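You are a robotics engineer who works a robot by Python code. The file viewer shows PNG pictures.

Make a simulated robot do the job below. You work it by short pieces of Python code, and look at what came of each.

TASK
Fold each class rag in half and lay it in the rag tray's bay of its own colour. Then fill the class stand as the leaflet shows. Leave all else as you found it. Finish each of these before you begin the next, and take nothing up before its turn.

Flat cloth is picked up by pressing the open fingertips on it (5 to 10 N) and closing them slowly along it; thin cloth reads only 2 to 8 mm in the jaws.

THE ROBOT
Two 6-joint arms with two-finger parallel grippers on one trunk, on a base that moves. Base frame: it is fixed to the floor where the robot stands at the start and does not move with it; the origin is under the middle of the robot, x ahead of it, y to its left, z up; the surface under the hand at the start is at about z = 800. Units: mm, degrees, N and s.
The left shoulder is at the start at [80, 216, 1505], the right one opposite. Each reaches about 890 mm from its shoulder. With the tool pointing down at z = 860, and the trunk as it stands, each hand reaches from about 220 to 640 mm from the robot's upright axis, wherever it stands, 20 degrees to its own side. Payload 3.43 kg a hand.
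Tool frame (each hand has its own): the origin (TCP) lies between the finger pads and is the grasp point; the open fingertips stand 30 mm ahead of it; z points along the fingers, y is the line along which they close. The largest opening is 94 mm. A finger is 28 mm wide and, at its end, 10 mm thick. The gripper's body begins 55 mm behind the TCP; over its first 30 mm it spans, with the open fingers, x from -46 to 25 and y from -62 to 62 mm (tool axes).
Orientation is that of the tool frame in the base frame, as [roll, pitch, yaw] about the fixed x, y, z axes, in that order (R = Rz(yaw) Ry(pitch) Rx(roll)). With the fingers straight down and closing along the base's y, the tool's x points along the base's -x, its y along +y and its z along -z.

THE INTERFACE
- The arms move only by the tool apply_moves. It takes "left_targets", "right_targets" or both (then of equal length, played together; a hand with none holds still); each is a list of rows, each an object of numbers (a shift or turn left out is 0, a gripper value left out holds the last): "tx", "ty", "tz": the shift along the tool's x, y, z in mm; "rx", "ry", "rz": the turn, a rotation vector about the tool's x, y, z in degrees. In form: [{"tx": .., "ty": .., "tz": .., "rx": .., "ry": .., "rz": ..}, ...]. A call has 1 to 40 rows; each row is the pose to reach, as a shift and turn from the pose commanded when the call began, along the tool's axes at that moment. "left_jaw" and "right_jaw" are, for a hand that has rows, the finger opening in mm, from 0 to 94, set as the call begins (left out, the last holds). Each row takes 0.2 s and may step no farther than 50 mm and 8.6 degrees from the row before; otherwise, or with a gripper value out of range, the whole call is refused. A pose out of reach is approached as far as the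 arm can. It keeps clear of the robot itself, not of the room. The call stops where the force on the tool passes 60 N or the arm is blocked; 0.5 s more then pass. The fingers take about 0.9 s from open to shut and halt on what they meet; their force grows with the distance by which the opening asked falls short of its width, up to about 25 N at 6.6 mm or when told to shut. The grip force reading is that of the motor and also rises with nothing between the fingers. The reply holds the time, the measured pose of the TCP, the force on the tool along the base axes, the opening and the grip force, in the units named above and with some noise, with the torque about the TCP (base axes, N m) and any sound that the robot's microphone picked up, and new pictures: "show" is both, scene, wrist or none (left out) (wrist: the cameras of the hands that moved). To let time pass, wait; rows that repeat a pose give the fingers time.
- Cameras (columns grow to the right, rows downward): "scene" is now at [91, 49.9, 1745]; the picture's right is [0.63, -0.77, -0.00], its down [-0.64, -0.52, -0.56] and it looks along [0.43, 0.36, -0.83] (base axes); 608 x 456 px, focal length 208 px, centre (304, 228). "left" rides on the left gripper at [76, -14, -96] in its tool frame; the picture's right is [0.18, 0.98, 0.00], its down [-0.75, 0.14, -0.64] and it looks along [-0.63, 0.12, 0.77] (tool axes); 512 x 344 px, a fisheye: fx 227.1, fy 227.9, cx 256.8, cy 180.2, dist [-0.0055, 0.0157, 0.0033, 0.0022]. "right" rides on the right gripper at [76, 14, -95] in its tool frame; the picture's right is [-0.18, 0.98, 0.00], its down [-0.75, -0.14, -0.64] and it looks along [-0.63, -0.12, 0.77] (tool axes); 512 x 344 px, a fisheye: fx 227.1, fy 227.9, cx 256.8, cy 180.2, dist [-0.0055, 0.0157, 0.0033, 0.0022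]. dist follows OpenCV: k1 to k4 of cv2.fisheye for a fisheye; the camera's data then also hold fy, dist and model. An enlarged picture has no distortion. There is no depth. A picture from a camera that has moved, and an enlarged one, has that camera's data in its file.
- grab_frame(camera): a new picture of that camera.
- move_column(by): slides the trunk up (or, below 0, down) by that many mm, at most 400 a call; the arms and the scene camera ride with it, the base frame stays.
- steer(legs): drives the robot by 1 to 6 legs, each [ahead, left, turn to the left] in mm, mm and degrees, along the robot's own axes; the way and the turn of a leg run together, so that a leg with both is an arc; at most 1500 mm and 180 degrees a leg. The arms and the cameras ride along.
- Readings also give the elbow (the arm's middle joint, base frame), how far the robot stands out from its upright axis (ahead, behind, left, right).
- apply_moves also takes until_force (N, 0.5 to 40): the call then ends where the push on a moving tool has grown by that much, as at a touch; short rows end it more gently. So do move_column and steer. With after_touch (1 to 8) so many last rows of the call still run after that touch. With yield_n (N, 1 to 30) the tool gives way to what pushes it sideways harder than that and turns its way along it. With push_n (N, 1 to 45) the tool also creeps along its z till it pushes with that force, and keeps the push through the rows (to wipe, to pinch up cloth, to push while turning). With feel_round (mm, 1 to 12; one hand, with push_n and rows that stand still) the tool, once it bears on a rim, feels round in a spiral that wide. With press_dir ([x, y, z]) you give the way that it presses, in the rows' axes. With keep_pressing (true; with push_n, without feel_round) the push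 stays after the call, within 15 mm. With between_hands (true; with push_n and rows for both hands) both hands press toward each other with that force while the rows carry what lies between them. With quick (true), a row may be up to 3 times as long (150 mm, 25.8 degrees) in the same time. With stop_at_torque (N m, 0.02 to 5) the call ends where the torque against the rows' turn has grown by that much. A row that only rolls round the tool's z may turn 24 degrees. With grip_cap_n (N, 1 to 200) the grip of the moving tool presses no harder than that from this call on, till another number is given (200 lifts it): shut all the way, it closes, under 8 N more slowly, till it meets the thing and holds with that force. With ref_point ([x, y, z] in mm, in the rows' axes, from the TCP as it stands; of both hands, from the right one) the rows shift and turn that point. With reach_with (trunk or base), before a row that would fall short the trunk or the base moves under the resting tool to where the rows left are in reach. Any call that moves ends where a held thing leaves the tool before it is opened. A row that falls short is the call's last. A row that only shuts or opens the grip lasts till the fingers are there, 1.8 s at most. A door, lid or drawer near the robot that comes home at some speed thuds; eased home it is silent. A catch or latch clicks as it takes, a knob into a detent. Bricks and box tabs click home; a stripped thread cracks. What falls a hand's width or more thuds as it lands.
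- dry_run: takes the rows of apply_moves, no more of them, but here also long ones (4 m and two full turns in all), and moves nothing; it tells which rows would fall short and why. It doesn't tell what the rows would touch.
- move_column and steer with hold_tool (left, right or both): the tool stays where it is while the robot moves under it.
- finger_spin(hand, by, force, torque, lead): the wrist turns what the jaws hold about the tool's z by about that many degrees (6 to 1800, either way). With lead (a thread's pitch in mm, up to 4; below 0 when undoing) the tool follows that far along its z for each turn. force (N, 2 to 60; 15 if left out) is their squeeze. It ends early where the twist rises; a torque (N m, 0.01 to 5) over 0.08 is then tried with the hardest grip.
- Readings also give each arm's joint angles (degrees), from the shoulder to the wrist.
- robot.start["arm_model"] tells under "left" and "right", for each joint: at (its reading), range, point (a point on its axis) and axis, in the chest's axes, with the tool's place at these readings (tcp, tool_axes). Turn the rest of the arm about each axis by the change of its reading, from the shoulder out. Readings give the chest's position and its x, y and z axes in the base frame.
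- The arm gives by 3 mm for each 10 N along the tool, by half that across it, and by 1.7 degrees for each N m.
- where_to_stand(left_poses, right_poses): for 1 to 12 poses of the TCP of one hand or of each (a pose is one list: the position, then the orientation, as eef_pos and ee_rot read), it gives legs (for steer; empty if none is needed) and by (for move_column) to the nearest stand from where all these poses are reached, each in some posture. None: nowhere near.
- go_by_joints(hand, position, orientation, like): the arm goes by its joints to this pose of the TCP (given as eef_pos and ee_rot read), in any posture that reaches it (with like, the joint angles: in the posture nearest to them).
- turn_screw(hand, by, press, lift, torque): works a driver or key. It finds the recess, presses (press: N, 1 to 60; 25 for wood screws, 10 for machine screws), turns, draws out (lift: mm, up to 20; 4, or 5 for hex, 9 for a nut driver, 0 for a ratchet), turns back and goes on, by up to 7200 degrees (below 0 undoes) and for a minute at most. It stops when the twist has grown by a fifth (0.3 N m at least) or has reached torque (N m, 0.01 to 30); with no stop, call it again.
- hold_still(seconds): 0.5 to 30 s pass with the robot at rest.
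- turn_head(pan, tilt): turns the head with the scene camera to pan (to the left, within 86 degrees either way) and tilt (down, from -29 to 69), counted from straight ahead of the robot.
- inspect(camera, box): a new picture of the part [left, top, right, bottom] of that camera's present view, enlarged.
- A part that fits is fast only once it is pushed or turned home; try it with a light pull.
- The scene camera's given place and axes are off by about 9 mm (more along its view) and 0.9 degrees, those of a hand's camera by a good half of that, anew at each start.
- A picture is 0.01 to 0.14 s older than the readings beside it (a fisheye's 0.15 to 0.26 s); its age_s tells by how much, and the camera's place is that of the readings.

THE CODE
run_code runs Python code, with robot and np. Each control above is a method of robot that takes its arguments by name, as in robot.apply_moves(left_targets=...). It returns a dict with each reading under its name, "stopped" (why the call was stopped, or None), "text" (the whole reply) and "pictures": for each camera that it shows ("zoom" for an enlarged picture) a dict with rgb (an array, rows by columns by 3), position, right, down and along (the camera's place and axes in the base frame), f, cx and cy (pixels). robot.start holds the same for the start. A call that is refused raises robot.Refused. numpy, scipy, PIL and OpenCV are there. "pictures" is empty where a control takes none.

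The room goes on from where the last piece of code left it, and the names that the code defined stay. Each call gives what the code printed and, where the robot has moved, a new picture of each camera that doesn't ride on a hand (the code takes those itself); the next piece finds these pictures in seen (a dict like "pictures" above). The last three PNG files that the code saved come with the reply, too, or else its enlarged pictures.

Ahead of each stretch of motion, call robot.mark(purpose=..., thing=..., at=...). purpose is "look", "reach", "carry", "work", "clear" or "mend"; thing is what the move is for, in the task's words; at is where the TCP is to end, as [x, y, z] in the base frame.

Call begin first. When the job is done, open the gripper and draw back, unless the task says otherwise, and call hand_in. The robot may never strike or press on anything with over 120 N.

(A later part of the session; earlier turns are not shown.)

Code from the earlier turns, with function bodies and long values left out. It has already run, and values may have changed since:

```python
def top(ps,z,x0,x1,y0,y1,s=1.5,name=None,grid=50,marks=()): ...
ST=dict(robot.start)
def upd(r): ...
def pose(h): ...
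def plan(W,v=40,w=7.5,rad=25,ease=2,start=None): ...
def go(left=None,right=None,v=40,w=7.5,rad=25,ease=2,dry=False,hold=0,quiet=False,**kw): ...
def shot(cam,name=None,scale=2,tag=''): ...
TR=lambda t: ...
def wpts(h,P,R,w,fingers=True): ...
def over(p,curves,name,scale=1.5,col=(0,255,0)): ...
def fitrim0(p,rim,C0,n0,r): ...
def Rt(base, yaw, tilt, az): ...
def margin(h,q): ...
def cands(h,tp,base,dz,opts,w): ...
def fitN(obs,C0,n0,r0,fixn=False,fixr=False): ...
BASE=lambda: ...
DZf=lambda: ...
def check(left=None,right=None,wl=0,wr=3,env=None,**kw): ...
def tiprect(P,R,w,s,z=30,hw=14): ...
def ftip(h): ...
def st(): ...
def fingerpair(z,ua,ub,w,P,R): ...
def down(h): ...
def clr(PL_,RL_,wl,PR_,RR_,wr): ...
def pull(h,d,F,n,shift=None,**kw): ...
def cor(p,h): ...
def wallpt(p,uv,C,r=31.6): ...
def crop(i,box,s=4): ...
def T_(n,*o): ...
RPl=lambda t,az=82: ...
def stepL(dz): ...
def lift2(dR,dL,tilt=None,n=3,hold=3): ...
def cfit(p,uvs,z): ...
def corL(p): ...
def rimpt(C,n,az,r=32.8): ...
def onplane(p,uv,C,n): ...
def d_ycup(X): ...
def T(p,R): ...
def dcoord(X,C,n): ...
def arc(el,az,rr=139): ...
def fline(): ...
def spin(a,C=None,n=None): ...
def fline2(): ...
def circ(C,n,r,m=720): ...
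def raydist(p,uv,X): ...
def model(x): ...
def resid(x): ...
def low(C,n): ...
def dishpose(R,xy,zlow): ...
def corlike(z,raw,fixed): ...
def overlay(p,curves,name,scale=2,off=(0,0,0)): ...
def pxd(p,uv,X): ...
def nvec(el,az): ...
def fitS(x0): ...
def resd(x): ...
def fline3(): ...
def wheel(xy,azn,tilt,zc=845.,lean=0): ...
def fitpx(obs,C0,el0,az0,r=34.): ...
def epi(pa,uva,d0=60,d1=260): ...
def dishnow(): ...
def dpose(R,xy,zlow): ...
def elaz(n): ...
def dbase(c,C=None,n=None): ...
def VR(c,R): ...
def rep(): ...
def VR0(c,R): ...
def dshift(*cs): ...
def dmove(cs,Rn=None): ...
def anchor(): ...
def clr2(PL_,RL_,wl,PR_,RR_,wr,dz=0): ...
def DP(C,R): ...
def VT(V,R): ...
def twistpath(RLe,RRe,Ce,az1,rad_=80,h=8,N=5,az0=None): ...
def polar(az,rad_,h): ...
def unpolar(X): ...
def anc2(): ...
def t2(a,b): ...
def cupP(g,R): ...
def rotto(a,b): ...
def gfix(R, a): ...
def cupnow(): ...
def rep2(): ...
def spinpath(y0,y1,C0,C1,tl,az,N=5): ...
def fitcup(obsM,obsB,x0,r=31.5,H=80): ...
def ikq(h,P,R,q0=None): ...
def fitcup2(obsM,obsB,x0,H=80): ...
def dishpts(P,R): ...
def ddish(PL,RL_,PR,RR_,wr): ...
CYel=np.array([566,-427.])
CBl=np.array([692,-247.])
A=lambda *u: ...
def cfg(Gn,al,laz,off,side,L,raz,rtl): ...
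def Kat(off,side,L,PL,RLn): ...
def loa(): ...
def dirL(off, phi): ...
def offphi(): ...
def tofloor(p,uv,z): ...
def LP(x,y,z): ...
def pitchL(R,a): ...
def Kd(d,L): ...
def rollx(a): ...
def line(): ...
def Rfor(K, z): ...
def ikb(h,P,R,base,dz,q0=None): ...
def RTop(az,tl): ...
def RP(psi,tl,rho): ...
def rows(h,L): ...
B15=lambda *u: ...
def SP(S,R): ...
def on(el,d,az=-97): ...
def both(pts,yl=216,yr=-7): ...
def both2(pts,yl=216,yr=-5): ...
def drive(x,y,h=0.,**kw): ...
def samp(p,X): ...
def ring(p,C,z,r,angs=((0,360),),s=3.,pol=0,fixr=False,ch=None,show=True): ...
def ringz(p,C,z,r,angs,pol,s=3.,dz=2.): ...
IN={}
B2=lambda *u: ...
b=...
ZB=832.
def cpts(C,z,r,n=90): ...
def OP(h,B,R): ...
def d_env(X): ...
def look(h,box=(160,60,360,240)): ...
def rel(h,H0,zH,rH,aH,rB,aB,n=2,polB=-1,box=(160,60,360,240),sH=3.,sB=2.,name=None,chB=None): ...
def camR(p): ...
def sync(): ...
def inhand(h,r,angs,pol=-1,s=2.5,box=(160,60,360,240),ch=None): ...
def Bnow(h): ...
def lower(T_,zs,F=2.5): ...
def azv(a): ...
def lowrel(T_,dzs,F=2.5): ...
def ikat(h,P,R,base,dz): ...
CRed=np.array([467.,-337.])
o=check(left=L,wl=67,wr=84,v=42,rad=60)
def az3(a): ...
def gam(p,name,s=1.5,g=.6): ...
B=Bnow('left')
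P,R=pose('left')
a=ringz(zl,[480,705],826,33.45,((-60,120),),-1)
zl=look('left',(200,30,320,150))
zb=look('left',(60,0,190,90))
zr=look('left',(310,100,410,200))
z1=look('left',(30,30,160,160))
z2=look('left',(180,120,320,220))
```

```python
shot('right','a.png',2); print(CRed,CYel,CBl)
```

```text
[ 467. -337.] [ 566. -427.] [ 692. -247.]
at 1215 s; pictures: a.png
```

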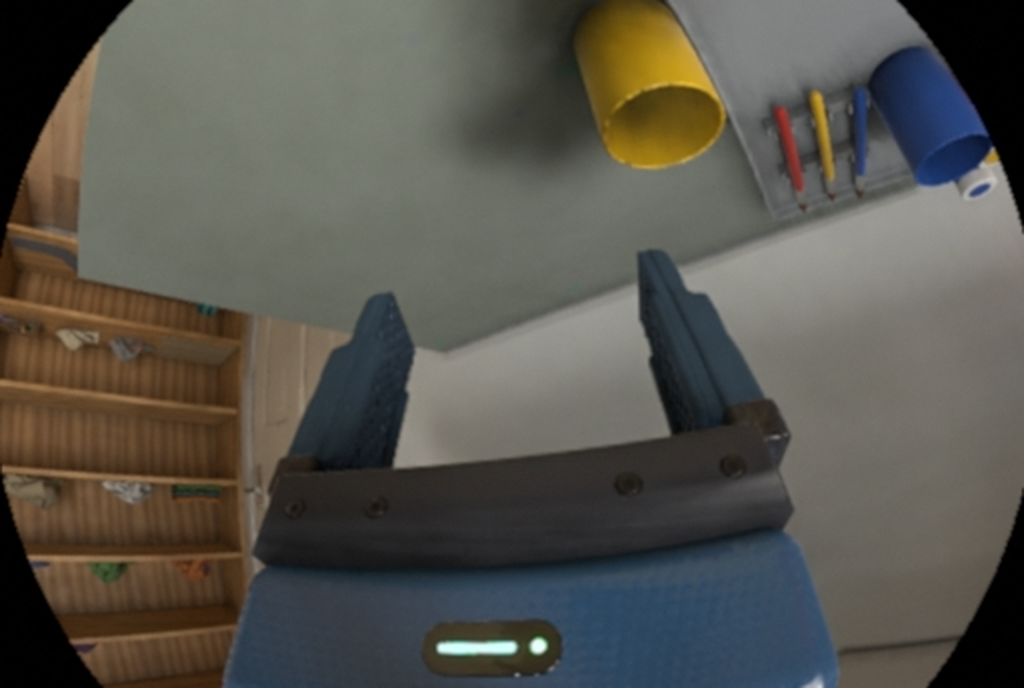

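```python
zr=look('right',(275,0,375,100))
for z in (876,880,884): ring(zr,[566,-427],z,31.5,((-90,90),),s=6,pol=0)
a=ring(zr,[566,-427],880,31.5,((-90,90),),s=6,pol=0)
overlay(zr,[(cpts(a,880,a[2]),'red'),(cpts(a,800,a[2]),'cyan')],'a.png',1.5)
```

```text
ring z 876 C [ 573.4 -428. ] r 31.69 n 60 med 0.09 inl 1.0
ring z 880 C [ 568.6 -427.2] r 30.89 n 60 med 0.09 inl 1.0
ring z 884 C [ 563.9 -426.4] r 30.05 n 60 med 0.09 inl 1.0
ring z 880 C [ 568.6 -427.2] r 30.89 n 60 med 0.09 inl 1.0
at 1215 s; pictures: a.png
```

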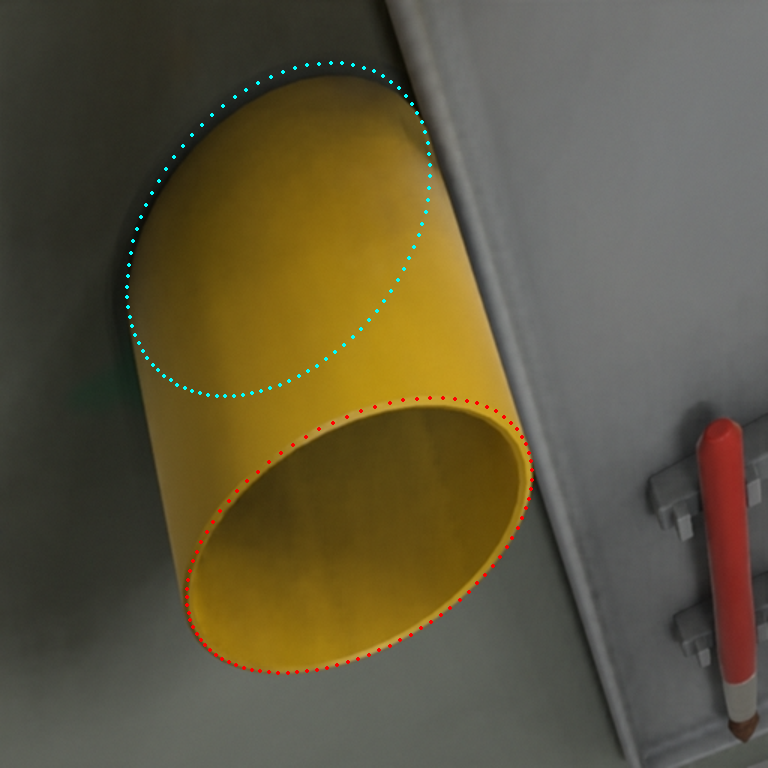

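```python
CYel=np.array([573.,-428.])
RLc=RP(-55,35,0); RRc=RP(5,35,0)
GL=np.array([467,-337,870.]); GR=np.array([573,-428,866.])
HL=GL-72*RLc[:,2]; HR=GR-72*RRc[:,2]
L=[(np.array([490,620,945.]),RP(20,18,0)),(np.array([560,330,950.]),RP(0,26,0)),(np.array([540,0,950.]),RP(-30,33,0)),(np.array([450,-230,955.]),RP(-52,35,0)),(HL,RLc)]
Rr=[(HR+np.array([-25,-20,35.]),RP(-8,35,0)),(HR,RRc)]
o=check(left=L,right=Rr,wl=88,wr=88,v=45,rad=70); print(o.round()[:,:3].T)
r=go(left=L,right=Rr,v=45,rad=70,dry=True)
# final approach clearance between hands
for h,G,R_ in (('left',GL,RLc),('right',GR,RRc)): print(h,ikat(h,G,R_,BASE(),DZf()))
b=(39,450,0)
for h,H,R_ in (('left',[575,864,873],RP(20,35,0)),('left',[575,864,930],RP(20,35,0)),('right',[573.7,729,873],RP(45,35,0)),('right',[573.7,729,930],RP(45,35,0))): print(h,ikat(h,np.array(H,float),R_,b,DZf()))
```

```text
Traceback (most recent call last):
  File "code666", line 7, in <module>
    o=check(left=L,right=Rr,wl=88,wr=88,v=45,rad=70); print(o.round()[:,:3].T)
  File "code103", line 7, in check
    pl=plan(W,**kw); n=len(list(pl.values())[0]); q={h:np.array(ST[h+'_joint angles']) for h in('left','right')}; o=[]
  File "code8", line 23, in plan
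    c=np.r_[0,np.cumsum([max(cost(K[h][i],K[h][i+1]) for h in hs) for i in range(n)])]
                         ~~~^^^^^^^^^^^^^^^^^^^^^^^^^^^^^^^^^^^^^
  File "code8", line 23, in <genexpr>
    c=np.r_[0,np.cumsum([max(cost(K[h][i],K[h][i+1]) for h in hs) for i in range(n)])]
                                          ~~~~^^^^^
IndexError: list index out of range
at 1215 s; pictures: none, as the robot has not moved
```

```python
from scipy.spatial.transform import Rotation as Rot, Slerp
def mix(A_,B_,t): return ((1-t)*np.array(A_[0])+t*np.array(B_[0]), Slerp([0,1],Rot.from_matrix([A_[1],B_[1]]))(t).as_matrix())
A0=pose('right'); A1=(HR+np.array([-25,-15,35.]),RP(-4,35,0)); A2=(HR,RRc)
Rr=[A0,mix(A0,A1,.05),mix(A0,A1,.5),A1,A2]
o=check(left=L,right=Rr,wl=88,wr=88,v=45,rad=70); print(o.round()[:,:3].T)
r=go(left=L,right=Rr,v=45,rad=70,dry=True)
for h,G,R_ in (('left',GL,RLc),('right',GR,RRc)): print(h,ikat(h,G,R_,BASE(),DZf()))
b=(39,450,0)
for h,H,R_ in (('left',[575,864,873],RP(20,35,0)),('left',[575,864,930],RP(20,35,0)),('right',[573.7,729,873],RP(45,35,0)),('right',[573.7,729,930],RP(45,35,0))): print(h,ikat(h,np.array(H,float),R_,b,DZf()))
```

```text
rows 25 min envL,envR,arms,-ikL,-ikR [26. 26. 46. -0. -0.] at [24 24 24 18 10]
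[[ 62.  70.  77.  80.  82.  82.  82.  88.  84.  76.  76.  91.  91.  91.  91.  91.  92.  92.  93. 103.  89.  61.  40.  29.  26.]
 [ 83.  83.  83.  83.  82.  82.  82.  82.  81.  80.  78.  76.  74.  72.  71.  69.  67.  64.  62.  60.  57.  51.  39.  30.  26.]
 [315. 315. 315. 315. 315. 315. 315. 315. 315. 315. 315. 315. 315. 315. 315. 312. 291. 267. 235. 194. 155. 116.  80.  57.  46.]]
dry 25 rows: left hand would fall short: row 25 (row 25: the arm would meet the robot's body; short by 15.0 mm and 1.0 degrees; no clear posture reaches the last pose from here; it does with the base -100.0 mm ahead and 0.0 to the left; it does with the tool turned by [-7.0, 10.0, -9.0] degrees about the base axes; with reach_with the robot looks for a place from which the rows are in reach)
left ([-57.0, 30.0, 61.0, -2.0, -56.0, 3.0], 0.0)
right ([32.0, 8.0, 93.0, 21.0, -73.0, -38.0], 0.0)
left ([25.0, 4.0, 99.0, 3.0, -68.0, -5.0], 0.0)
left ([25.0, 6.0, 107.0, 3.0, -78.0, -4.0], 0.0)
right ([-48.0, 35.0, 53.0, -2.0, -53.0, 4.0], 0.0)
right ([-48.0, 34.0, 64.0, -2.0, -64.0, 3.0], 0.0)
at 1215 s; pictures: scene
```

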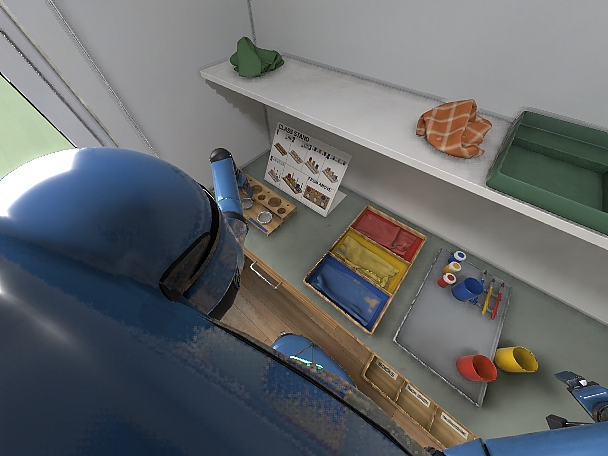

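```python
def dry(**k):
    import io,contextlib
    with contextlib.redirect_stdout(io.StringIO()): r=go(dry=True,**k)
    return r['text']
for psi,tl in ((-70,35),(-80,35),(-90,35),(-70,30),(-80,30)):
    RLc=RP(psi,tl,0); HL=GL-72*RLc[:,2]
    L=[(np.array([490,620,945.]),RP(20,18,0)),(np.array([560,330,950.]),RP(0,26,0)),(np.array([560,20,950.]),RP(-35,33,0)),(HL+np.array([20,70,22.]),RP(psi+6,tl,0)),(HL,RLc),(GL,RLc)]
    print(psi,tl,dry(left=L,v=45,rad=40)[:200], ikat('left',HL,RLc,BASE(),DZf()))
```

```text
-70 35 every row is in reach ([-53.0, 24.0, 82.0, 10.0, -72.0, -17.0], 0.0)
-80 35 every row is in reach ([-50.0, 26.0, 79.0, 17.0, -74.0, -30.0], 0.0)
-90 35 every row is in reach ([-47.0, 28.0, 74.0, 23.0, -77.0, -43.0], 0.0)
-70 30 every row is in reach ([-53.0, 27.0, 78.0, 8.0, -77.0, -16.0], 0.0)
-80 30 every row is in reach ([-51.0, 29.0, 76.0, 14.0, -78.0, -28.0], 0.0)
at 1215 s; pictures: scene
```

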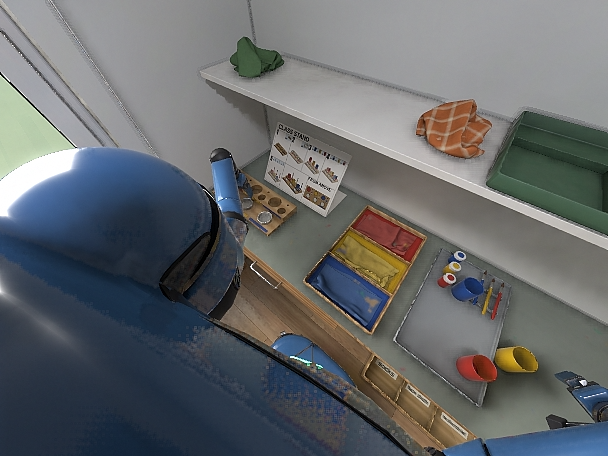

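```python
RLc=RP(-80,35,0); HL=GL-72*RLc[:,2]
L=[(np.array([490,620,945.]),RP(20,18,0)),(np.array([560,330,950.]),RP(-4,26,0)),(np.array([550,20,950.]),RP(-42,33,0)),(HL+np.array([15,70,20.]),RP(-74,35,0)),(HL,RLc)]
o=check(left=L,right=Rr,wl=88,wr=88,v=45,rad=70); print(o.round()[:,:3].T); assert o[:,:3].min()>15 and o[:,3:].min()>-1
t=dry(left=L,right=Rr,v=45,rad=70); print(t); assert 'every row' in t
robot.mark(purpose='reach',thing='red cup and yellow cup',at=[float(x) for x in HL])
go(left=L,right=Rr,v=45,rad=70,left_jaw=86,right_jaw=86); sync(); st()
zl=look('left',(150,40,370,260)); zr=look('right',(150,40,370,260))
aL=ringz(zl,[467,-337],880,31.6,((-160,0),),0,s=6); aR=ringz(zr,[573,-428],876,31.6,((-80,80),),0,s=6)
overlay(zl,[(cpts(aL,aL[2],31.6),'cyan'),(cpts(aL,804,31.6),'white')],'a.png',1.5); overlay(zr,[(cpts(aR,aR[2],31.6),'red'),(cpts(aR,800,31.6),'white')],'b.png',1.5)
```

```text
rows 25 min envL,envR,arms,-ikL,-ikR [26. 26. 54. -0. -0.] at [24 24 24 12  9]
[[ 62.  70.  77.  80.  81.  82.  81.  91.  82.  72.  69.  90.  90.  91.  91.  91.  91.  91.  91. 103. 101.  70.  44.  31.  26.]
 [ 83.  83.  83.  83.  82.  82.  82.  82.  81.  80.  78.  76.  74.  72.  70.  68.  66.  64.  62.  59.  57.  51.  39.  30.  26.]
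 [315. 315. 315. 315. 315. 315. 315. 315. 315. 315. 315. 315. 315. 315. 315. 315. 313. 294. 256. 215. 177. 140. 106.  71.  54.]]
every row is in reach
t 1220.6 stopped: None chest [  33.3   -8.2 1365. ]
  left [ 454.3 -300.5  923.9] [-179.9   34.9   99.7] F [-0.6 -0.8  0.6] w 86.3 g 0.0 q [-50.  25.  79.  17. -73. -30.]
  right [ 531.8 -431.5  926.5] [-179.8   34.8 -174.9] F [-0.3  0.5 -0.3] w 86.0 g 0.0 q [ 35.   4. 108.  22. -85. -37.]
  > left joints allow a turn about the tool's z of: [140.0, -200.0]
  > right joints allow a turn about the tool's z of: [210.0, -130.0]
t 1220.6 None | L tip [ 456.1 -316.4  898.8] F [-0.6, -0.8, 0.6] w 86.3 | R tip [ 549.9 -430.2  902.8] F [-0.3, 0.5, -0.3] w 86.0
ring z 876.0662866594388 C [ 467.1 -349.4] r 31.62 n 54 med 0.22 inl 0.65
ring z 877.1012355290172 C [ 574.9 -425.1] r 31.59 n 54 med 0.19 inl 0.76
at 1221 s; pictures: scene, a.png, b.png
```

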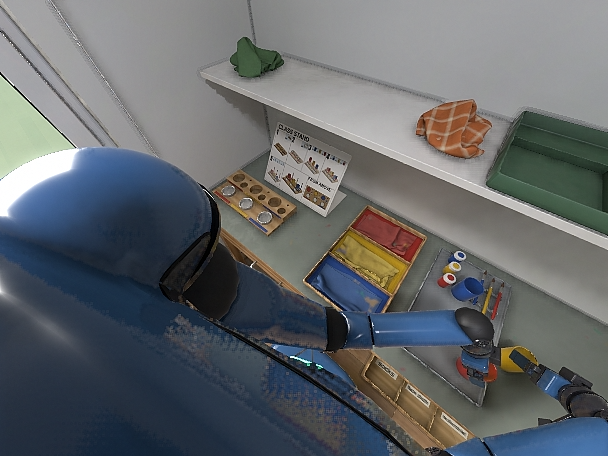

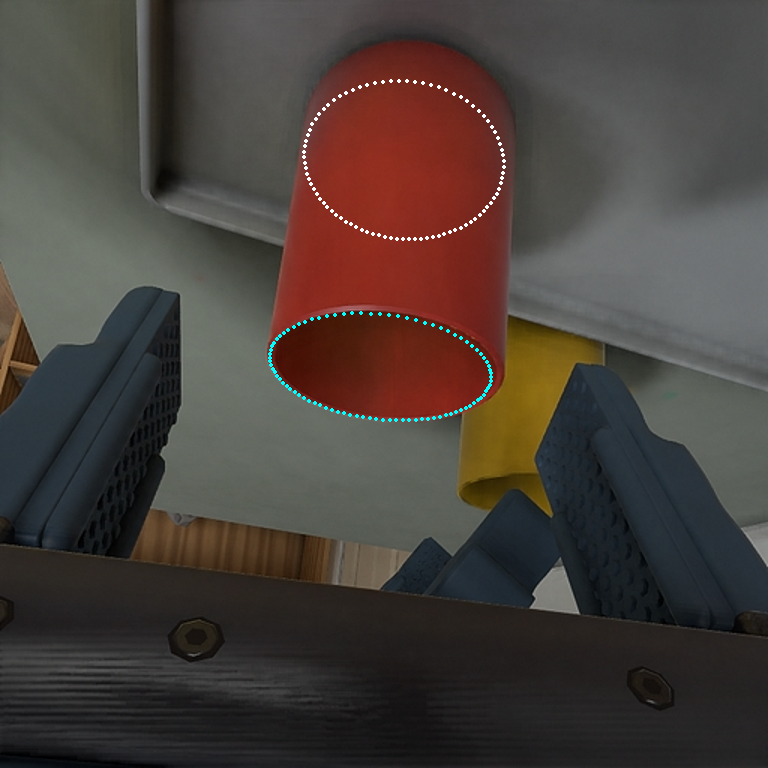

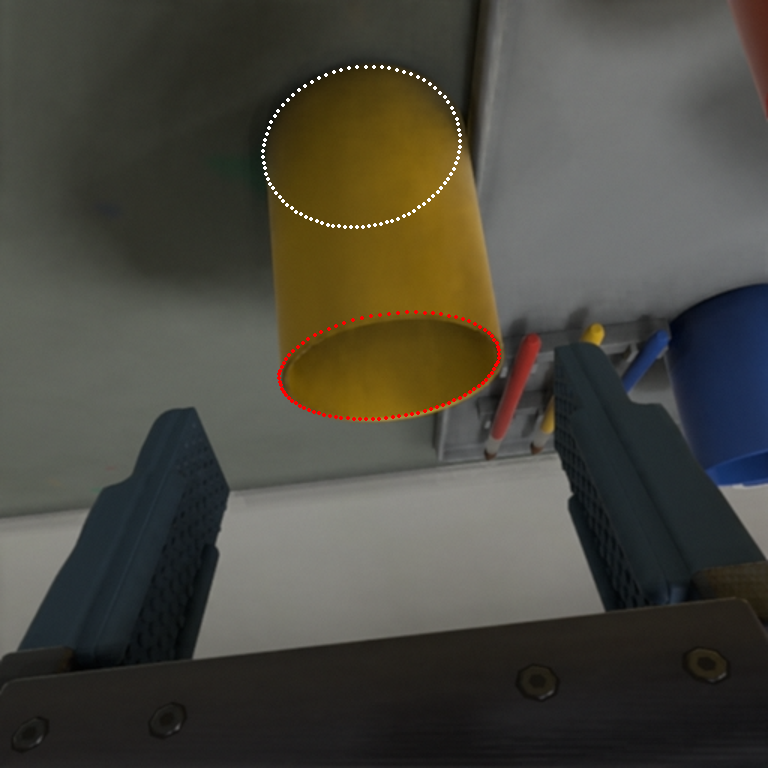

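```python
a=ring(zl,[467,-337],804,31.6,((30,170),),s=6,pol=-1,ch=(1,-1,0),fixr=True); a2=ring(zl,a,804,31.6,((20,180),),s=2,pol=-1,ch=(1,-1,0))
b=ring(zl,a,881,31.6,((-170,10),),s=4,pol=-1,ch=(1,-1,0))
b2=ringz(zl,a[:2],881,31.6,((-170,10),),0,s=3) if False else None
overlay(zl,[(cpts(a,804,31.6),'white'),(cpts(a,881,31.6),'cyan')],'a.png',1.5)
c=ring(zr,[574,-426],800,31.6,((110,250),),s=5,pol=-1,ch=(1,1,-2),fixr=True)
c2=ring(zr,c,877,31.6,((-85,95),),s=4,pol=-1,ch=(1,1,-2))
overlay(zr,[(cpts(c,800,31.6),'white'),(cpts(c,877,31.6),'red')],'b.png',1.5)
```

```text
ring z 804 C [ 464.9 -338.6] r 31.6 n 47 med 0.09 inl 1.0
ring z 804 C [ 464.9 -338.6] r 31.6 n 54 med 0.1 inl 1.0
ring z 881 C [ 465.  -338.7] r 31.29 n 60 med 0.1 inl 1.0
ring z 800 C [ 574.5 -424. ] r 31.6 n 47 med 0.08 inl 1.0
ring z 877 C [ 577.4 -423.8] r 31.77 n 60 med 0.18 inl 0.93
at 1221 s; pictures: a.png, b.png
```

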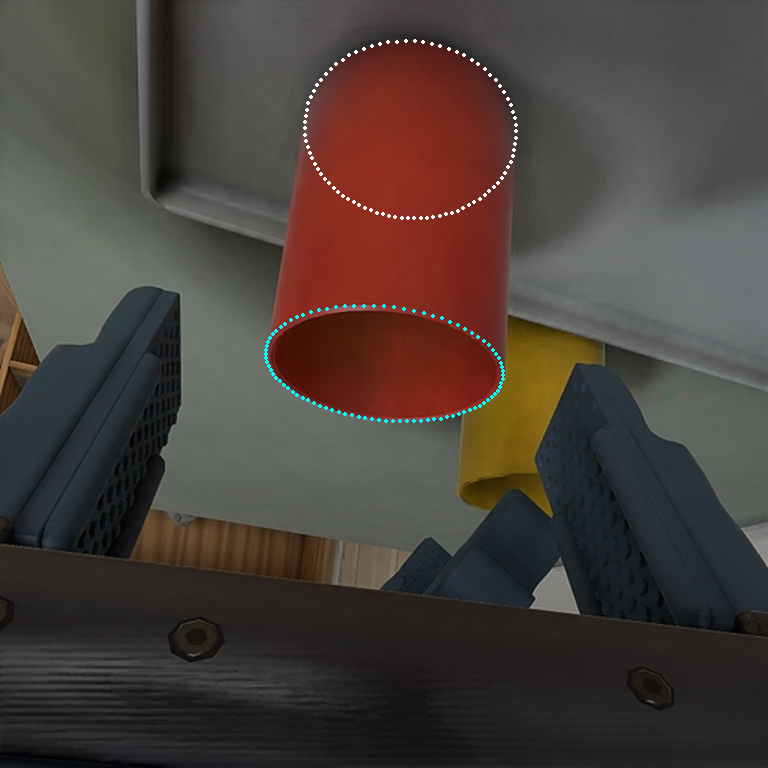

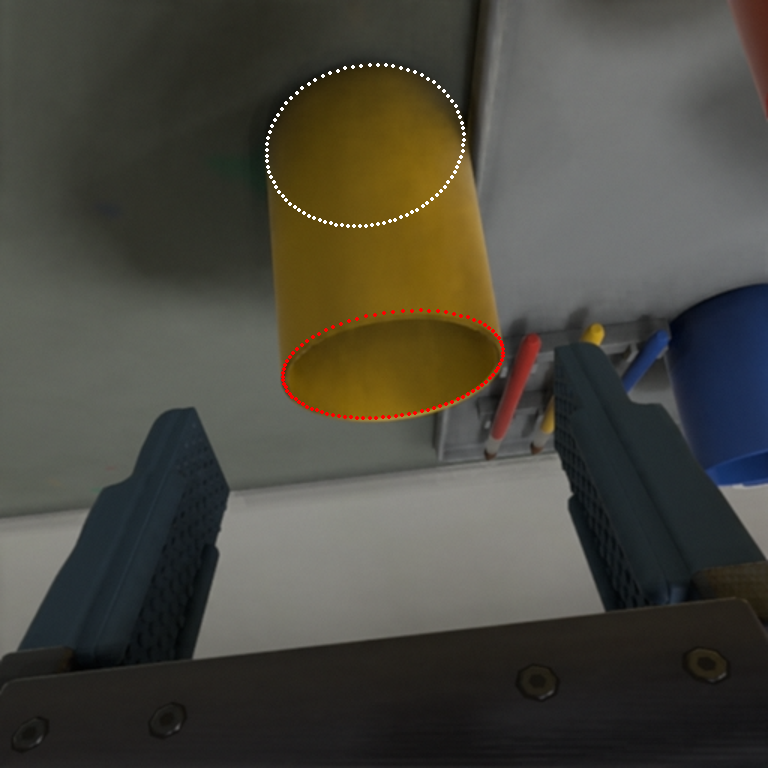

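```python
CRed=np.array([465,-338.7]); CYel=np.array([575.5,-424.3])
GL=np.r_[CRed,870.]; GR=np.r_[CYel,866.]
L=[(GL-35*RLc[:,2],RLc),(GL,RLc)]; Rr=[(GR-35*RRc[:,2],RRc),(GR,RRc)]
o=check(left=L,right=Rr,wl=86,wr=86,v=15,rad=10); print(o.round()[:,:3].T); assert o[:,:2].min()>5 and o[:,2].min()>12
t=dry(left=L,right=Rr,v=15,rad=10); print(t); assert 'every row' in t
robot.mark(purpose='reach',thing='red cup and yellow cup',at=[float(x) for x in GL])
r=go(left=L,right=Rr,v=15,rad=10); sync(); st()
zl=look('left',(150,40,370,260)); zr=look('right',(150,40,370,260))
a=ring(zl,CRed,804,31.6,((30,170),),s=4,pol=-1,ch=(1,-1,0),fixr=True); c=ring(zr,CYel,800,31.6,((110,250),),s=4,pol=-1,ch=(1,1,-2),fixr=True)
for h,x,z0 in(('left',a,804),('right',c,800)):
    P,R=pose(h); print(h,P.round(1),(R.T@(np.r_[x[:2],P[2]]-P)).round(1))
overlay(zl,[(cpts(a,804,31.6),'white'),(cpts(a,881,31.6),'cyan')],'a.png',1.2); overlay(zr,[(cpts(c,800,31.6),'white'),(cpts(c,877,31.6),'red')],'b.png',1.2)
```

```text
rows 7 min envL,envR,arms,-ikL,-ikR [10. 10. 27. -0. -0.] at [2 2 6 4 1]
[[15. 11. 10. 11. 11. 11. 11.]
 [21. 15. 10. 11. 11. 11. 11.]
 [51. 46. 39. 33. 31. 28. 27.]]
every row is in reach
t 1222.3 stopped: None chest [  33.4   -8.4 1365. ]
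  left [ 467.2 -339.7  871. ] [-179.9   34.9  100.2] F [-0.9  0.5 -0.3] w 86.3 g 0.0 q [-52.  32.  57.  18. -59. -32.]
  right [ 575.3 -426.1  865.9] [-179.9   34.8 -175. ] F [0.  0.2 1. ] w 86.0 g 0.2 q [ 31.   8.  93.  21. -72. -38.]
  > left joints allow a turn about the tool's z of: [140.0, -200.0]
  > right joints allow a turn about the tool's z of: [210.0, -130.0]
t 1222.3 None | L tip [ 471.2 -357.1  847.7] F [-0.9, 0.5, -0.3] w 86.3 | R tip [ 591.9 -422.   840.5] F [0.0, 0.2, 1.0] w 86.0
ring z 804 C [ 468.4 -341.6] r 31.6 n 47 med 0.09 inl 1.0
ring z 800 C [ 572.8 -423.1] r 31.6 n 47 med 0.19 inl 1.0
left [ 468.2 -340.2  872.3] [-1.1 -0.   0.8]
right [ 574.8 -423.5  865.1] [ 1.7  0.6 -1.2]
at 1222 s; pictures: scene, a.png, b.png
```

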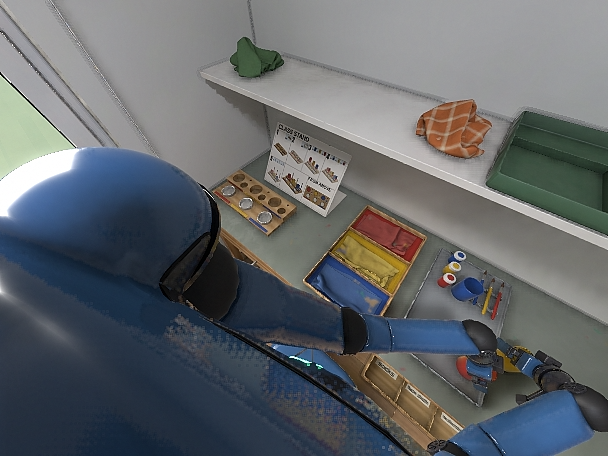

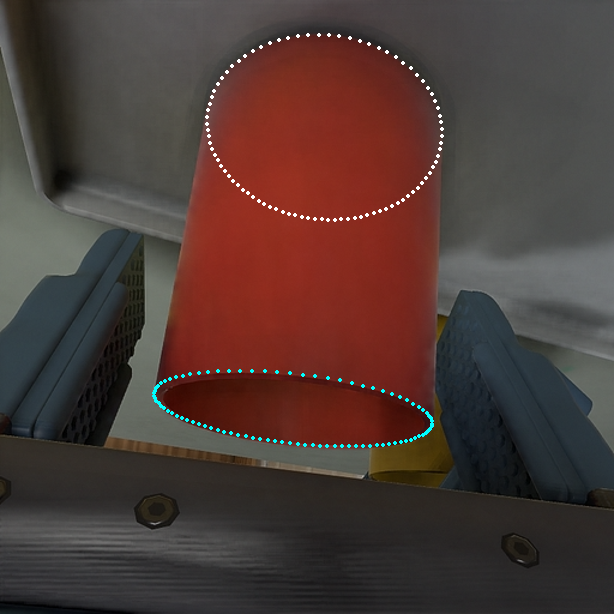

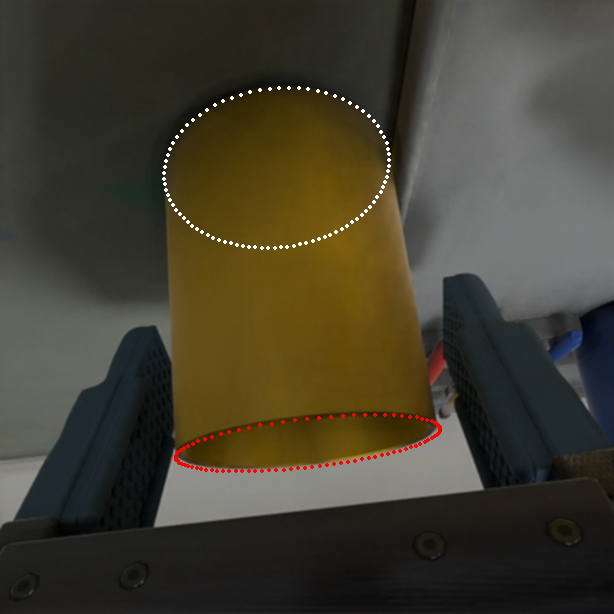

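```python
r=upd(robot.apply_moves(left_targets=[{}],right_targets=[{}],left_jaw=0,right_jaw=0,grip_cap_n=14)); sync(); st(); print(ST['left_grip_force'],ST['right_grip_force'])
CH={'red':(1,-1,0),'yellow':(1,1,-2),'blue':(-1,0,1)}
BOXC=(150,40,370,260)
for h,C,z0,col,an in(('left',CRed,804,'red',((30,170),)),('right',CYel,800,'yellow',((110,250),))):
    z=look(h,BOXC); P,R=pose(h); a=ring(z,P[:2],z0,31.6,an,s=4,pol=-1,ch=CH[col],fixr=True)
    IN[h]=(R.T@(np.r_[a[:2],z0]-P),R.T@np.array([0,0,1.]),31.6); print(IN[h])
    inhand(h,31.6,an,ch=CH[col],box=BOXC)
    B=Bnow(h); overlay(z,[(cpts(B,B[2],31.6),'white'),(cpts(B,B[2]+77,31.6),'cyan')],h+'.png',1.2)
```

```text
t 1224.4 None | L tip [ 470.5 -356.7  848.9] F [-0.7, 1.3, 1.0] w 66.4 | R tip [ 592.2 -423.   840.8] F [0.1, -0.7, 0.2] w 66.0
11.4 15.1
ring z 804 C [ 468.3 -341. ] r 31.6 n 47 med 0.1 inl 1.0
(array([38.6,  0.7, 57.8]), array([-0.6, -0. , -0.8]), 31.6)
ring z 805.2374061463456 C [ 468.  -340.2] r 31.6 n 47 med 0.08 inl 1.0
left in hand [38.6  0.5 56.3] was [38.6  0.7 57.8]
ring z 800 C [ 572.6 -424.6] r 31.6 n 47 med 0.1 inl 1.0
(array([39.5,  0.1, 52.3]), array([-0.6, -0. , -0.8]), 31.6)
ring z 799.4695744204618 C [ 573.  -424.7] r 31.62 n 47 med 0.1 inl 1.0
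right in hand [39.4 -0.  53. ] was [39.5  0.1 52.3]
at 1224 s; pictures: scene, left.png, right.png
```

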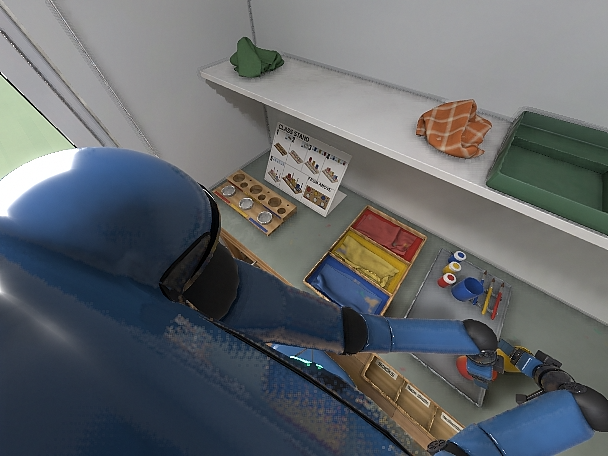

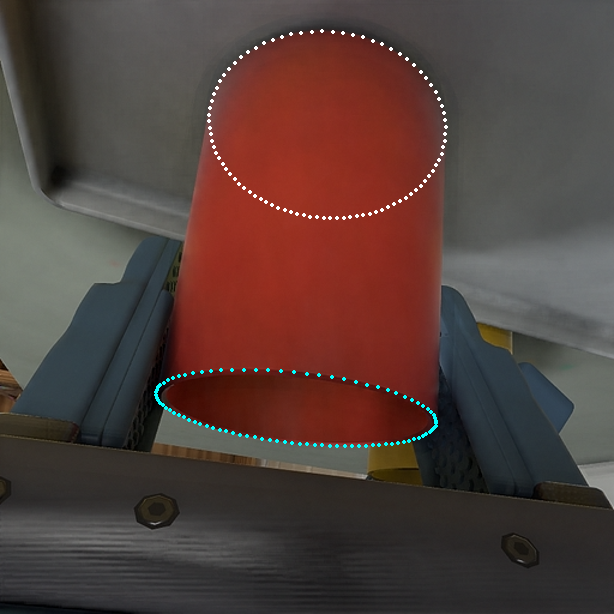

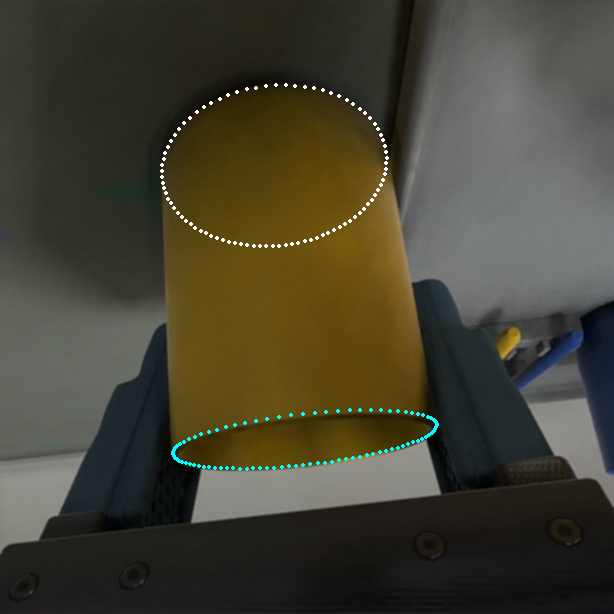

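```python
CRed=np.array([9999,9999.]); CYel=np.array([9999,9999.])
def heldpts(h,P,R,H):
    b,u,r_=IN[h]; B=P+R@b; U=R@u; e1=np.cross(U,[0,1,0.]); e1/=np.linalg.norm(e1); e2=np.cross(U,e1); a=np.linspace(0,2*np.pi,16,endpoint=False)
    return np.vstack([B+U*k+r_*(np.outer(np.cos(a),e1)+np.outer(np.sin(a),e2)) for k in np.linspace(0,H,5)])
from scipy.spatial.distance import cdist
def checkheld(left=None,right=None,HL_=77,HR_=77,wl=66,wr=66,env=None,**kw):
    env=env or d_env
    W={h:x for h,x in(('left',left),('right',right)) if x is not None}; pl=plan(W,**kw); n=len(list(pl.values())[0]); o=[]
    for i in range(n):
        X={h:(pl[h][i] if h in pl else pose(h)) for h in('left','right')}
        a=heldpts('left',*X['left'],HL_) if HL_ else None; b=heldpts('right',*X['right'],HR_) if HR_ else None
        ha=wpts('left',*X['left'],wl); hb=wpts('right',*X['right'],wr)
        o.append((env(a) if HL_ else 999,env(b) if HR_ else 999,cdist(a,hb).min() if HL_ else 999,cdist(b,ha).min() if HR_ else 999))
    o=np.array(o); print('held: envL,envR,L-Rhand,R-Lhand',o.min(0).round(),o.argmin(0)); return o
BLc=Bnow('left'); BRc=Bnow('right')
L=[OP('left',BLc+[2,4,30],RLc),OP('left',[490,-270,868],RP(-74,35,0)),OP('left',[570,-50,868],RP(-42,35,0)),OP('left',[585,170,866],RP(-8,35,0)),OP('left',[570,350,864],RP(18,35,0))]
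Rr=[OP('right',BRc+[0,0,30],RRc),OP('right',[570,-415,866],RRc),OP('right',[560,-270,868],RP(10,35,0)),OP('right',[570,-40,866],RP(26,35,0)),OP('right',[555,175,864],RP(43,35,0))]
o=check(left=L,right=Rr,wl=66,wr=66,v=40,rad=40); print(o.round()[:,:3].T)
o2=checkheld(left=L,right=Rr,v=40,rad=40); print(o2.round().T)
print(dry(left=L,right=Rr,v=40,rad=40))
```

```text
rows 22 min envL,envR,arms,-ikL,-ikR [48. 40. 31. -0. -0.] at [ 0  0  0 14 13]
[[ 48.  67.  87.  97. 100. 100.  94.  85.  78.  78.  77.  77.  77.  76.  76.  75.  75.  72.  64.  67.  58.  55.]
 [ 40.  60.  82.  93.  96.  93.  85.  81.  80.  75.  66.  69.  73.  74.  74.  73.  73.  73.  72.  72.  72.  71.]
 [ 31.  40.  62.  81.  83.  87.  94. 102. 110. 114. 113. 109. 106. 104. 103.  98.  91.  82.  72.  64.  60.  59.]]
held: envL,envR,L-Rhand,R-Lhand [12.  7. 31. 57.] [0 0 0 0]
[[ 12.  32.  51.  62.  64.  64.  64.  49.  42.  42.  41.  41.  41.  40.  40.  40.  39.  39.  39.  56.  57.  58.]
 [  7.  27.  48.  60.  62.  63.  63.  63.  64.  64.  63.  63.  63.  43.  40.  40.  39.  39.  39.  38.  38.  38.]
 [ 31.  33.  46.  64.  76.  89. 103. 117. 127. 133. 133. 131. 129. 128. 126. 123. 117. 111. 105.  99.  96.  94.]
 [ 57.  64.  83. 103. 116. 115. 117. 122. 130. 135. 135. 132. 130. 128. 127. 124. 114. 104.  93.  83.  77.  73.]]
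every row is in reach
at 1224 s; pictures: scene
```

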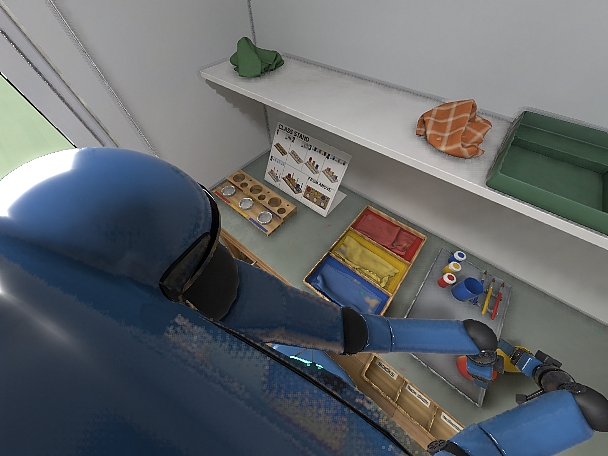

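```python
robot.mark(purpose='carry',thing='red cup and yellow cup',at=[float(x) for x in L[-1][0]])
go(left=L,right=Rr,v=40,rad=40); sync(); st(); print(Bnow('left'),Bnow('right'),ST['stands out'],ST['left_elbow'])
for h,col,an in(('left','red',((130,270),)),('right','yellow',((155,295),))): inhand(h,31.6,an,ch=CH[col],box=BOXC)
```

```text
t 1229.3 stopped: None chest [  33.4   -8.  1365. ]
  left [570.1 351.4 926.6] [-179.6   34.8 -162.2] F [-0.9  0.9  0.7] w 66.4 g 11.5 q [ 18.   3. 111.   0. -78.   0.]
  right [554.2 178.9 927.7] [-179.9   35.5 -136.9] F [-0.7 -0.2  0.6] w 66.0 g 15.5 q [-43.  21.  86.   0. -71.  -1.]
  > left joints allow a turn about the tool's z of: [170.0, -170.0]
  > right joints allow a turn about the tool's z of: [170.0, -170.0]
t 1229.3 None | L tip [587.4 354.7 903.4] F [-0.9, 0.9, 0.7] w 66.4 | R tip [566.9 189.9 903.6] F [-0.7, -0.2, 0.6] w 66.0
[571.4 349.9 859.8] [553.3 177.1 862. ] [574.0, 373.0, 413.0, 325.0] [168.3, 224.0, 1004.8]
ring z 859.9567983308874 C [571.3 349.9] r 31.61 n 47 med 0.0 inl 1.0
left in hand [38.5  0.6 56.2] was [38.6  0.5 56.3]
ring z 861.79906528169 C [553.1 176.9] r 31.56 n 39 med 0.18 inl 0.97
right in hand [39.7  0.  53. ] was [39.4 -0.  53. ]
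at 1229 s; pictures: scene, 2598_zoom.png, 2599_zoom.png
```

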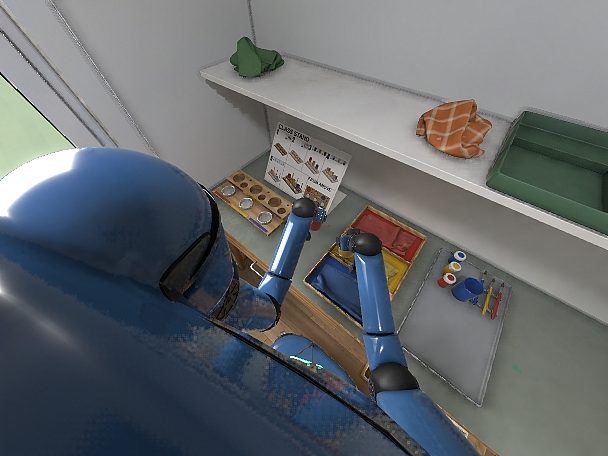

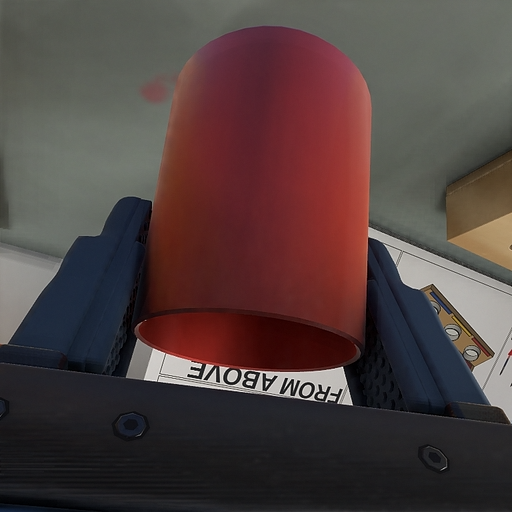

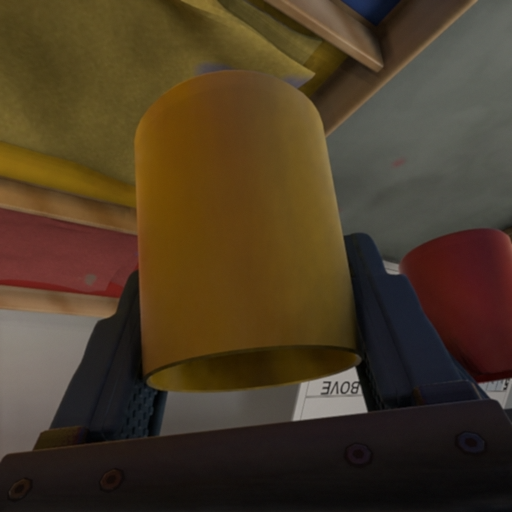

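```python
robot.mark(purpose='carry',thing='red cup and yellow cup',at=[570.,800.,927.])
drive(39,442,0); sync(); st(); print(Bnow('left'),Bnow('right'))
shot('left','a.png',2); shot('right','b.png',2)
```

```text
base [28.6, 435.1, 0.5] chest [32.4, 436.6, 1364.5] stopped None t 1232.3 stands out [574.0, 373.0, 414.0, 358.0]
t 1232.3 None | L tip [581.1 807.2 903.6] F [-1.0, -0.4, -1.2] w 66.4 | R tip [562.5 640.3 904. ] F [1.0, 1.3, 0.4] w 66.0
[565.1 802.4 860.1] [548.8 627.  862.3]
at 1232 s; pictures: scene, a.png, b.png
```

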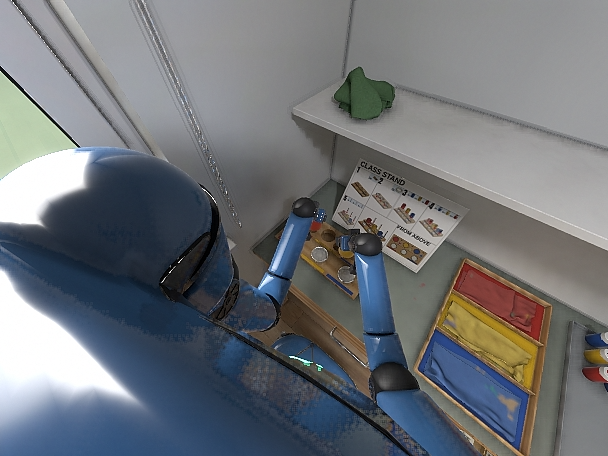

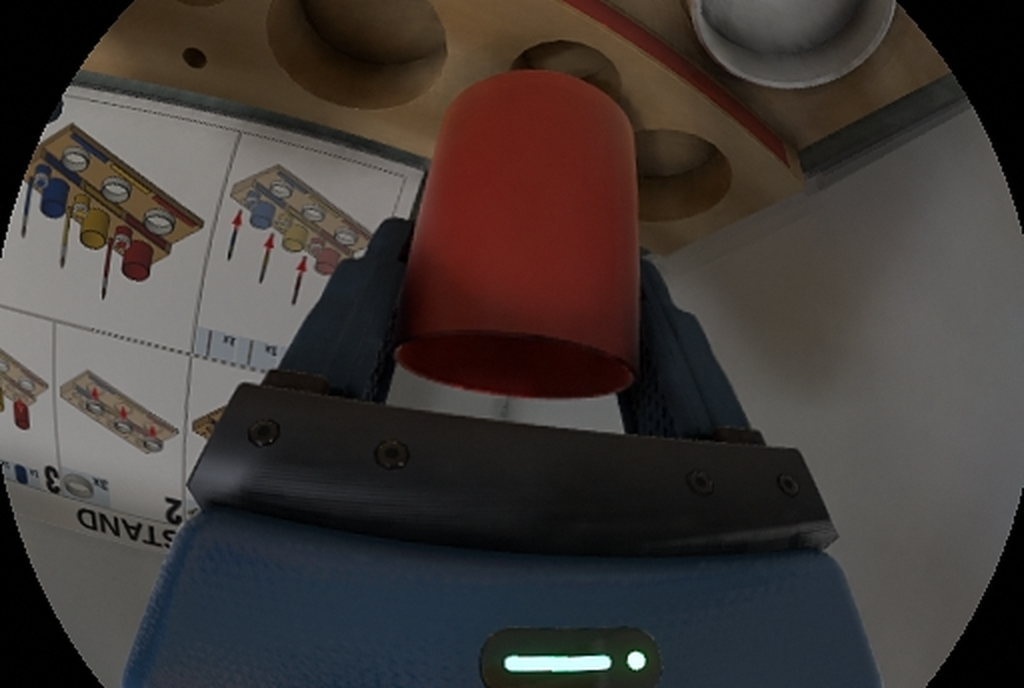

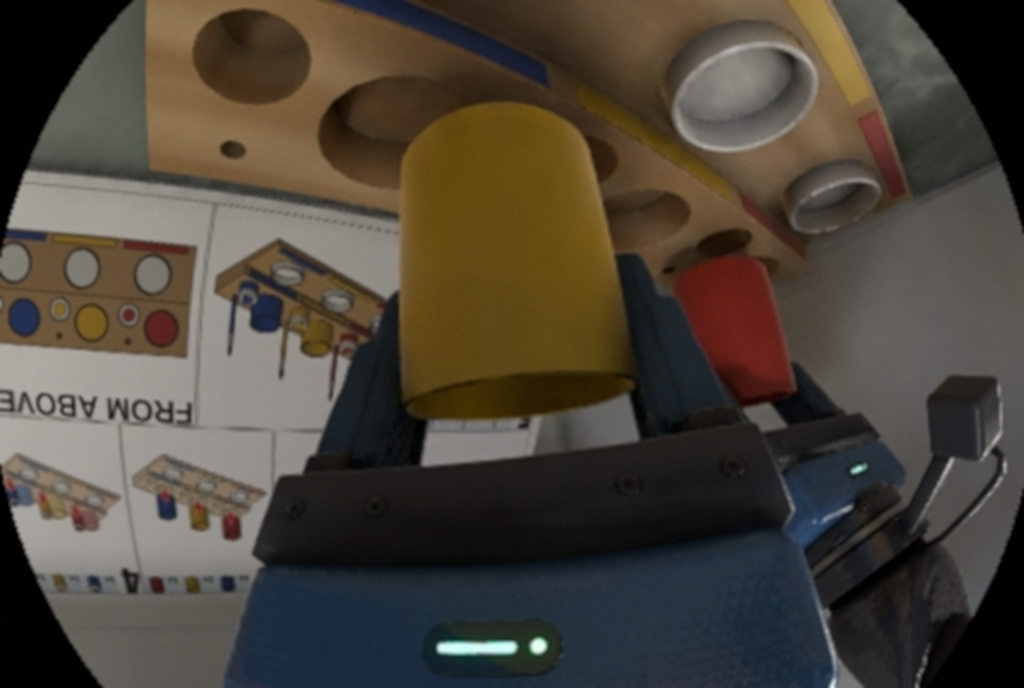

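```python
z1=look('left',(120,0,240,90)); a=ring(z1,[573.7,729],ZB,33,((-60,120),),s=8,pol=1); 
z2=look('left',(300,40,390,130)); b=ring(z2,[575.5,864],ZB,33,((60,200),),s=8,pol=1,fixr=True)
overlay(z2,[(cpts(b,ZB,33),'cyan')],'a.png',1)
z3=look('right',(80,0,180,100)); c=ring(z3,[552.8,528],ZB,20,s=8,pol=1); d=ring(z3,[600,527],ZB,5.5,s=5,pol=1)
z4=look('right',(290,70,370,150)); e=ring(z4,[573.7,729],ZB,33,((20,190),),s=8,pol=1,fixr=True)
overlay(z4,[(cpts(e,ZB,33),'cyan')],'b.png',1)
```

```text
ring z 832.0 C [576.7 732.8] r 33.6 n 60 med 0.09 inl 1.0
ring z 832.0 C [578.8 870.8] r 33 n 47 med 0.12 inl 1.0
ring z 832.0 C [554.6 526.5] r 21.45 n 82 med 0.7 inl 0.38
ring z 832.0 C [600.1 526.5] r 5.41 n 113 med 0.47 inl 0.52
ring z 832.0 C [577.3 734. ] r 33 n 50 med 0.62 inl 0.4
at 1232 s; pictures: a.png, b.png
```

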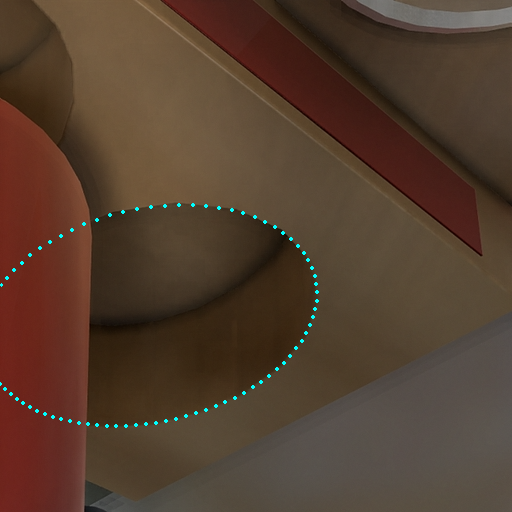

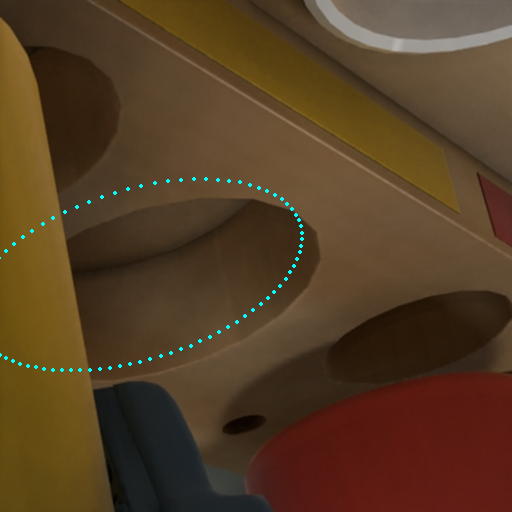

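```python
RLp=RP(20,35,0); RRp=RP(45,35,0)
L=[OP('left',[574,850,860],RLp),OP('left',[577.5,868.5,851],RLp)]
Rr=[OP('right',[570,708,862],RRp),OP('right',[577,734,851],RRp)]
o=check(left=L,right=Rr,wl=66,wr=66,v=25,rad=20); print(o.round()[:,:3].T)
o2=checkheld(left=L,right=Rr,v=25,rad=20); assert o[:,:3].min()>12 and o2.min()>12
t=dry(left=L,right=Rr,v=25,rad=20); print(t); assert 'every row' in t
robot.mark(purpose='carry',thing='red cup and yellow cup',at=[float(x) for x in L[-1][0]])
go(left=L,right=Rr,v=25,rad=20); sync(); st()
BOXH=(170,0,350,180)
dL=rel('left',[577.5,868.5],ZB,33,((130,270),),31.6,((130,270),),n=1,box=BOXH,sH=6,chB=CH['red'])
dR=rel('right',[577,734],ZB,33,((155,295),),31.6,((155,295),),n=1,box=BOXH,sH=6,chB=CH['yellow'])
```

```text
rows 7 min envL,envR,arms,-ikL,-ikR [24. 31. 17. -0. -0.] at [6 6 6 0 3]
[[54. 55. 58. 51. 38. 29. 24.]
 [58. 54. 48. 42. 36. 33. 31.]
 [56. 50. 42. 32. 24. 19. 17.]]
held: envL,envR,L-Rhand,R-Lhand [18. 18. 52. 39.] [6 6 6 6]
every row is in reach
t 1234.3 stopped: None chest [  31.3  435.  1364.6]
  left [575.8 864.9 921.3] [ 180.    35.1 -160. ] F [-0.1  0.8  0.7] w 66.4 g 12.2 q [ 26.   8. 103.   4. -76.  -6.]
  right [580.5 732.8 917.2] [ 180.    35.2 -135.2] F [-0.2  0.7 -0.6] w 66.0 g 14.7 q [-48.  39.  54.  -2. -58.   4.]
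  > left joints allow a turn about the tool's z of: [160.0, -170.0]
  > right joints allow a turn about the tool's z of: [160.0, -170.0]
t 1234.3 None | L tip [593.2 871.5 896.8] F [-0.1, 0.8, 0.7] w 66.4 | R tip [593.6 743.7 893.5] F [-0.2, 0.7, -0.6] w 66.0
left offset [[1.67, -1.31]] hole [579.  864.9] held [577.4 866.3] B [577.5 866.4 853.3] camz [957.9]
right offset [[-0.42, 2.78]] hole [579.7 733. ] held [580.2 730.2] B [580.2 730.3 851.8] camz [950.6]
at 1234 s; pictures: scene, left.png, right.png
```

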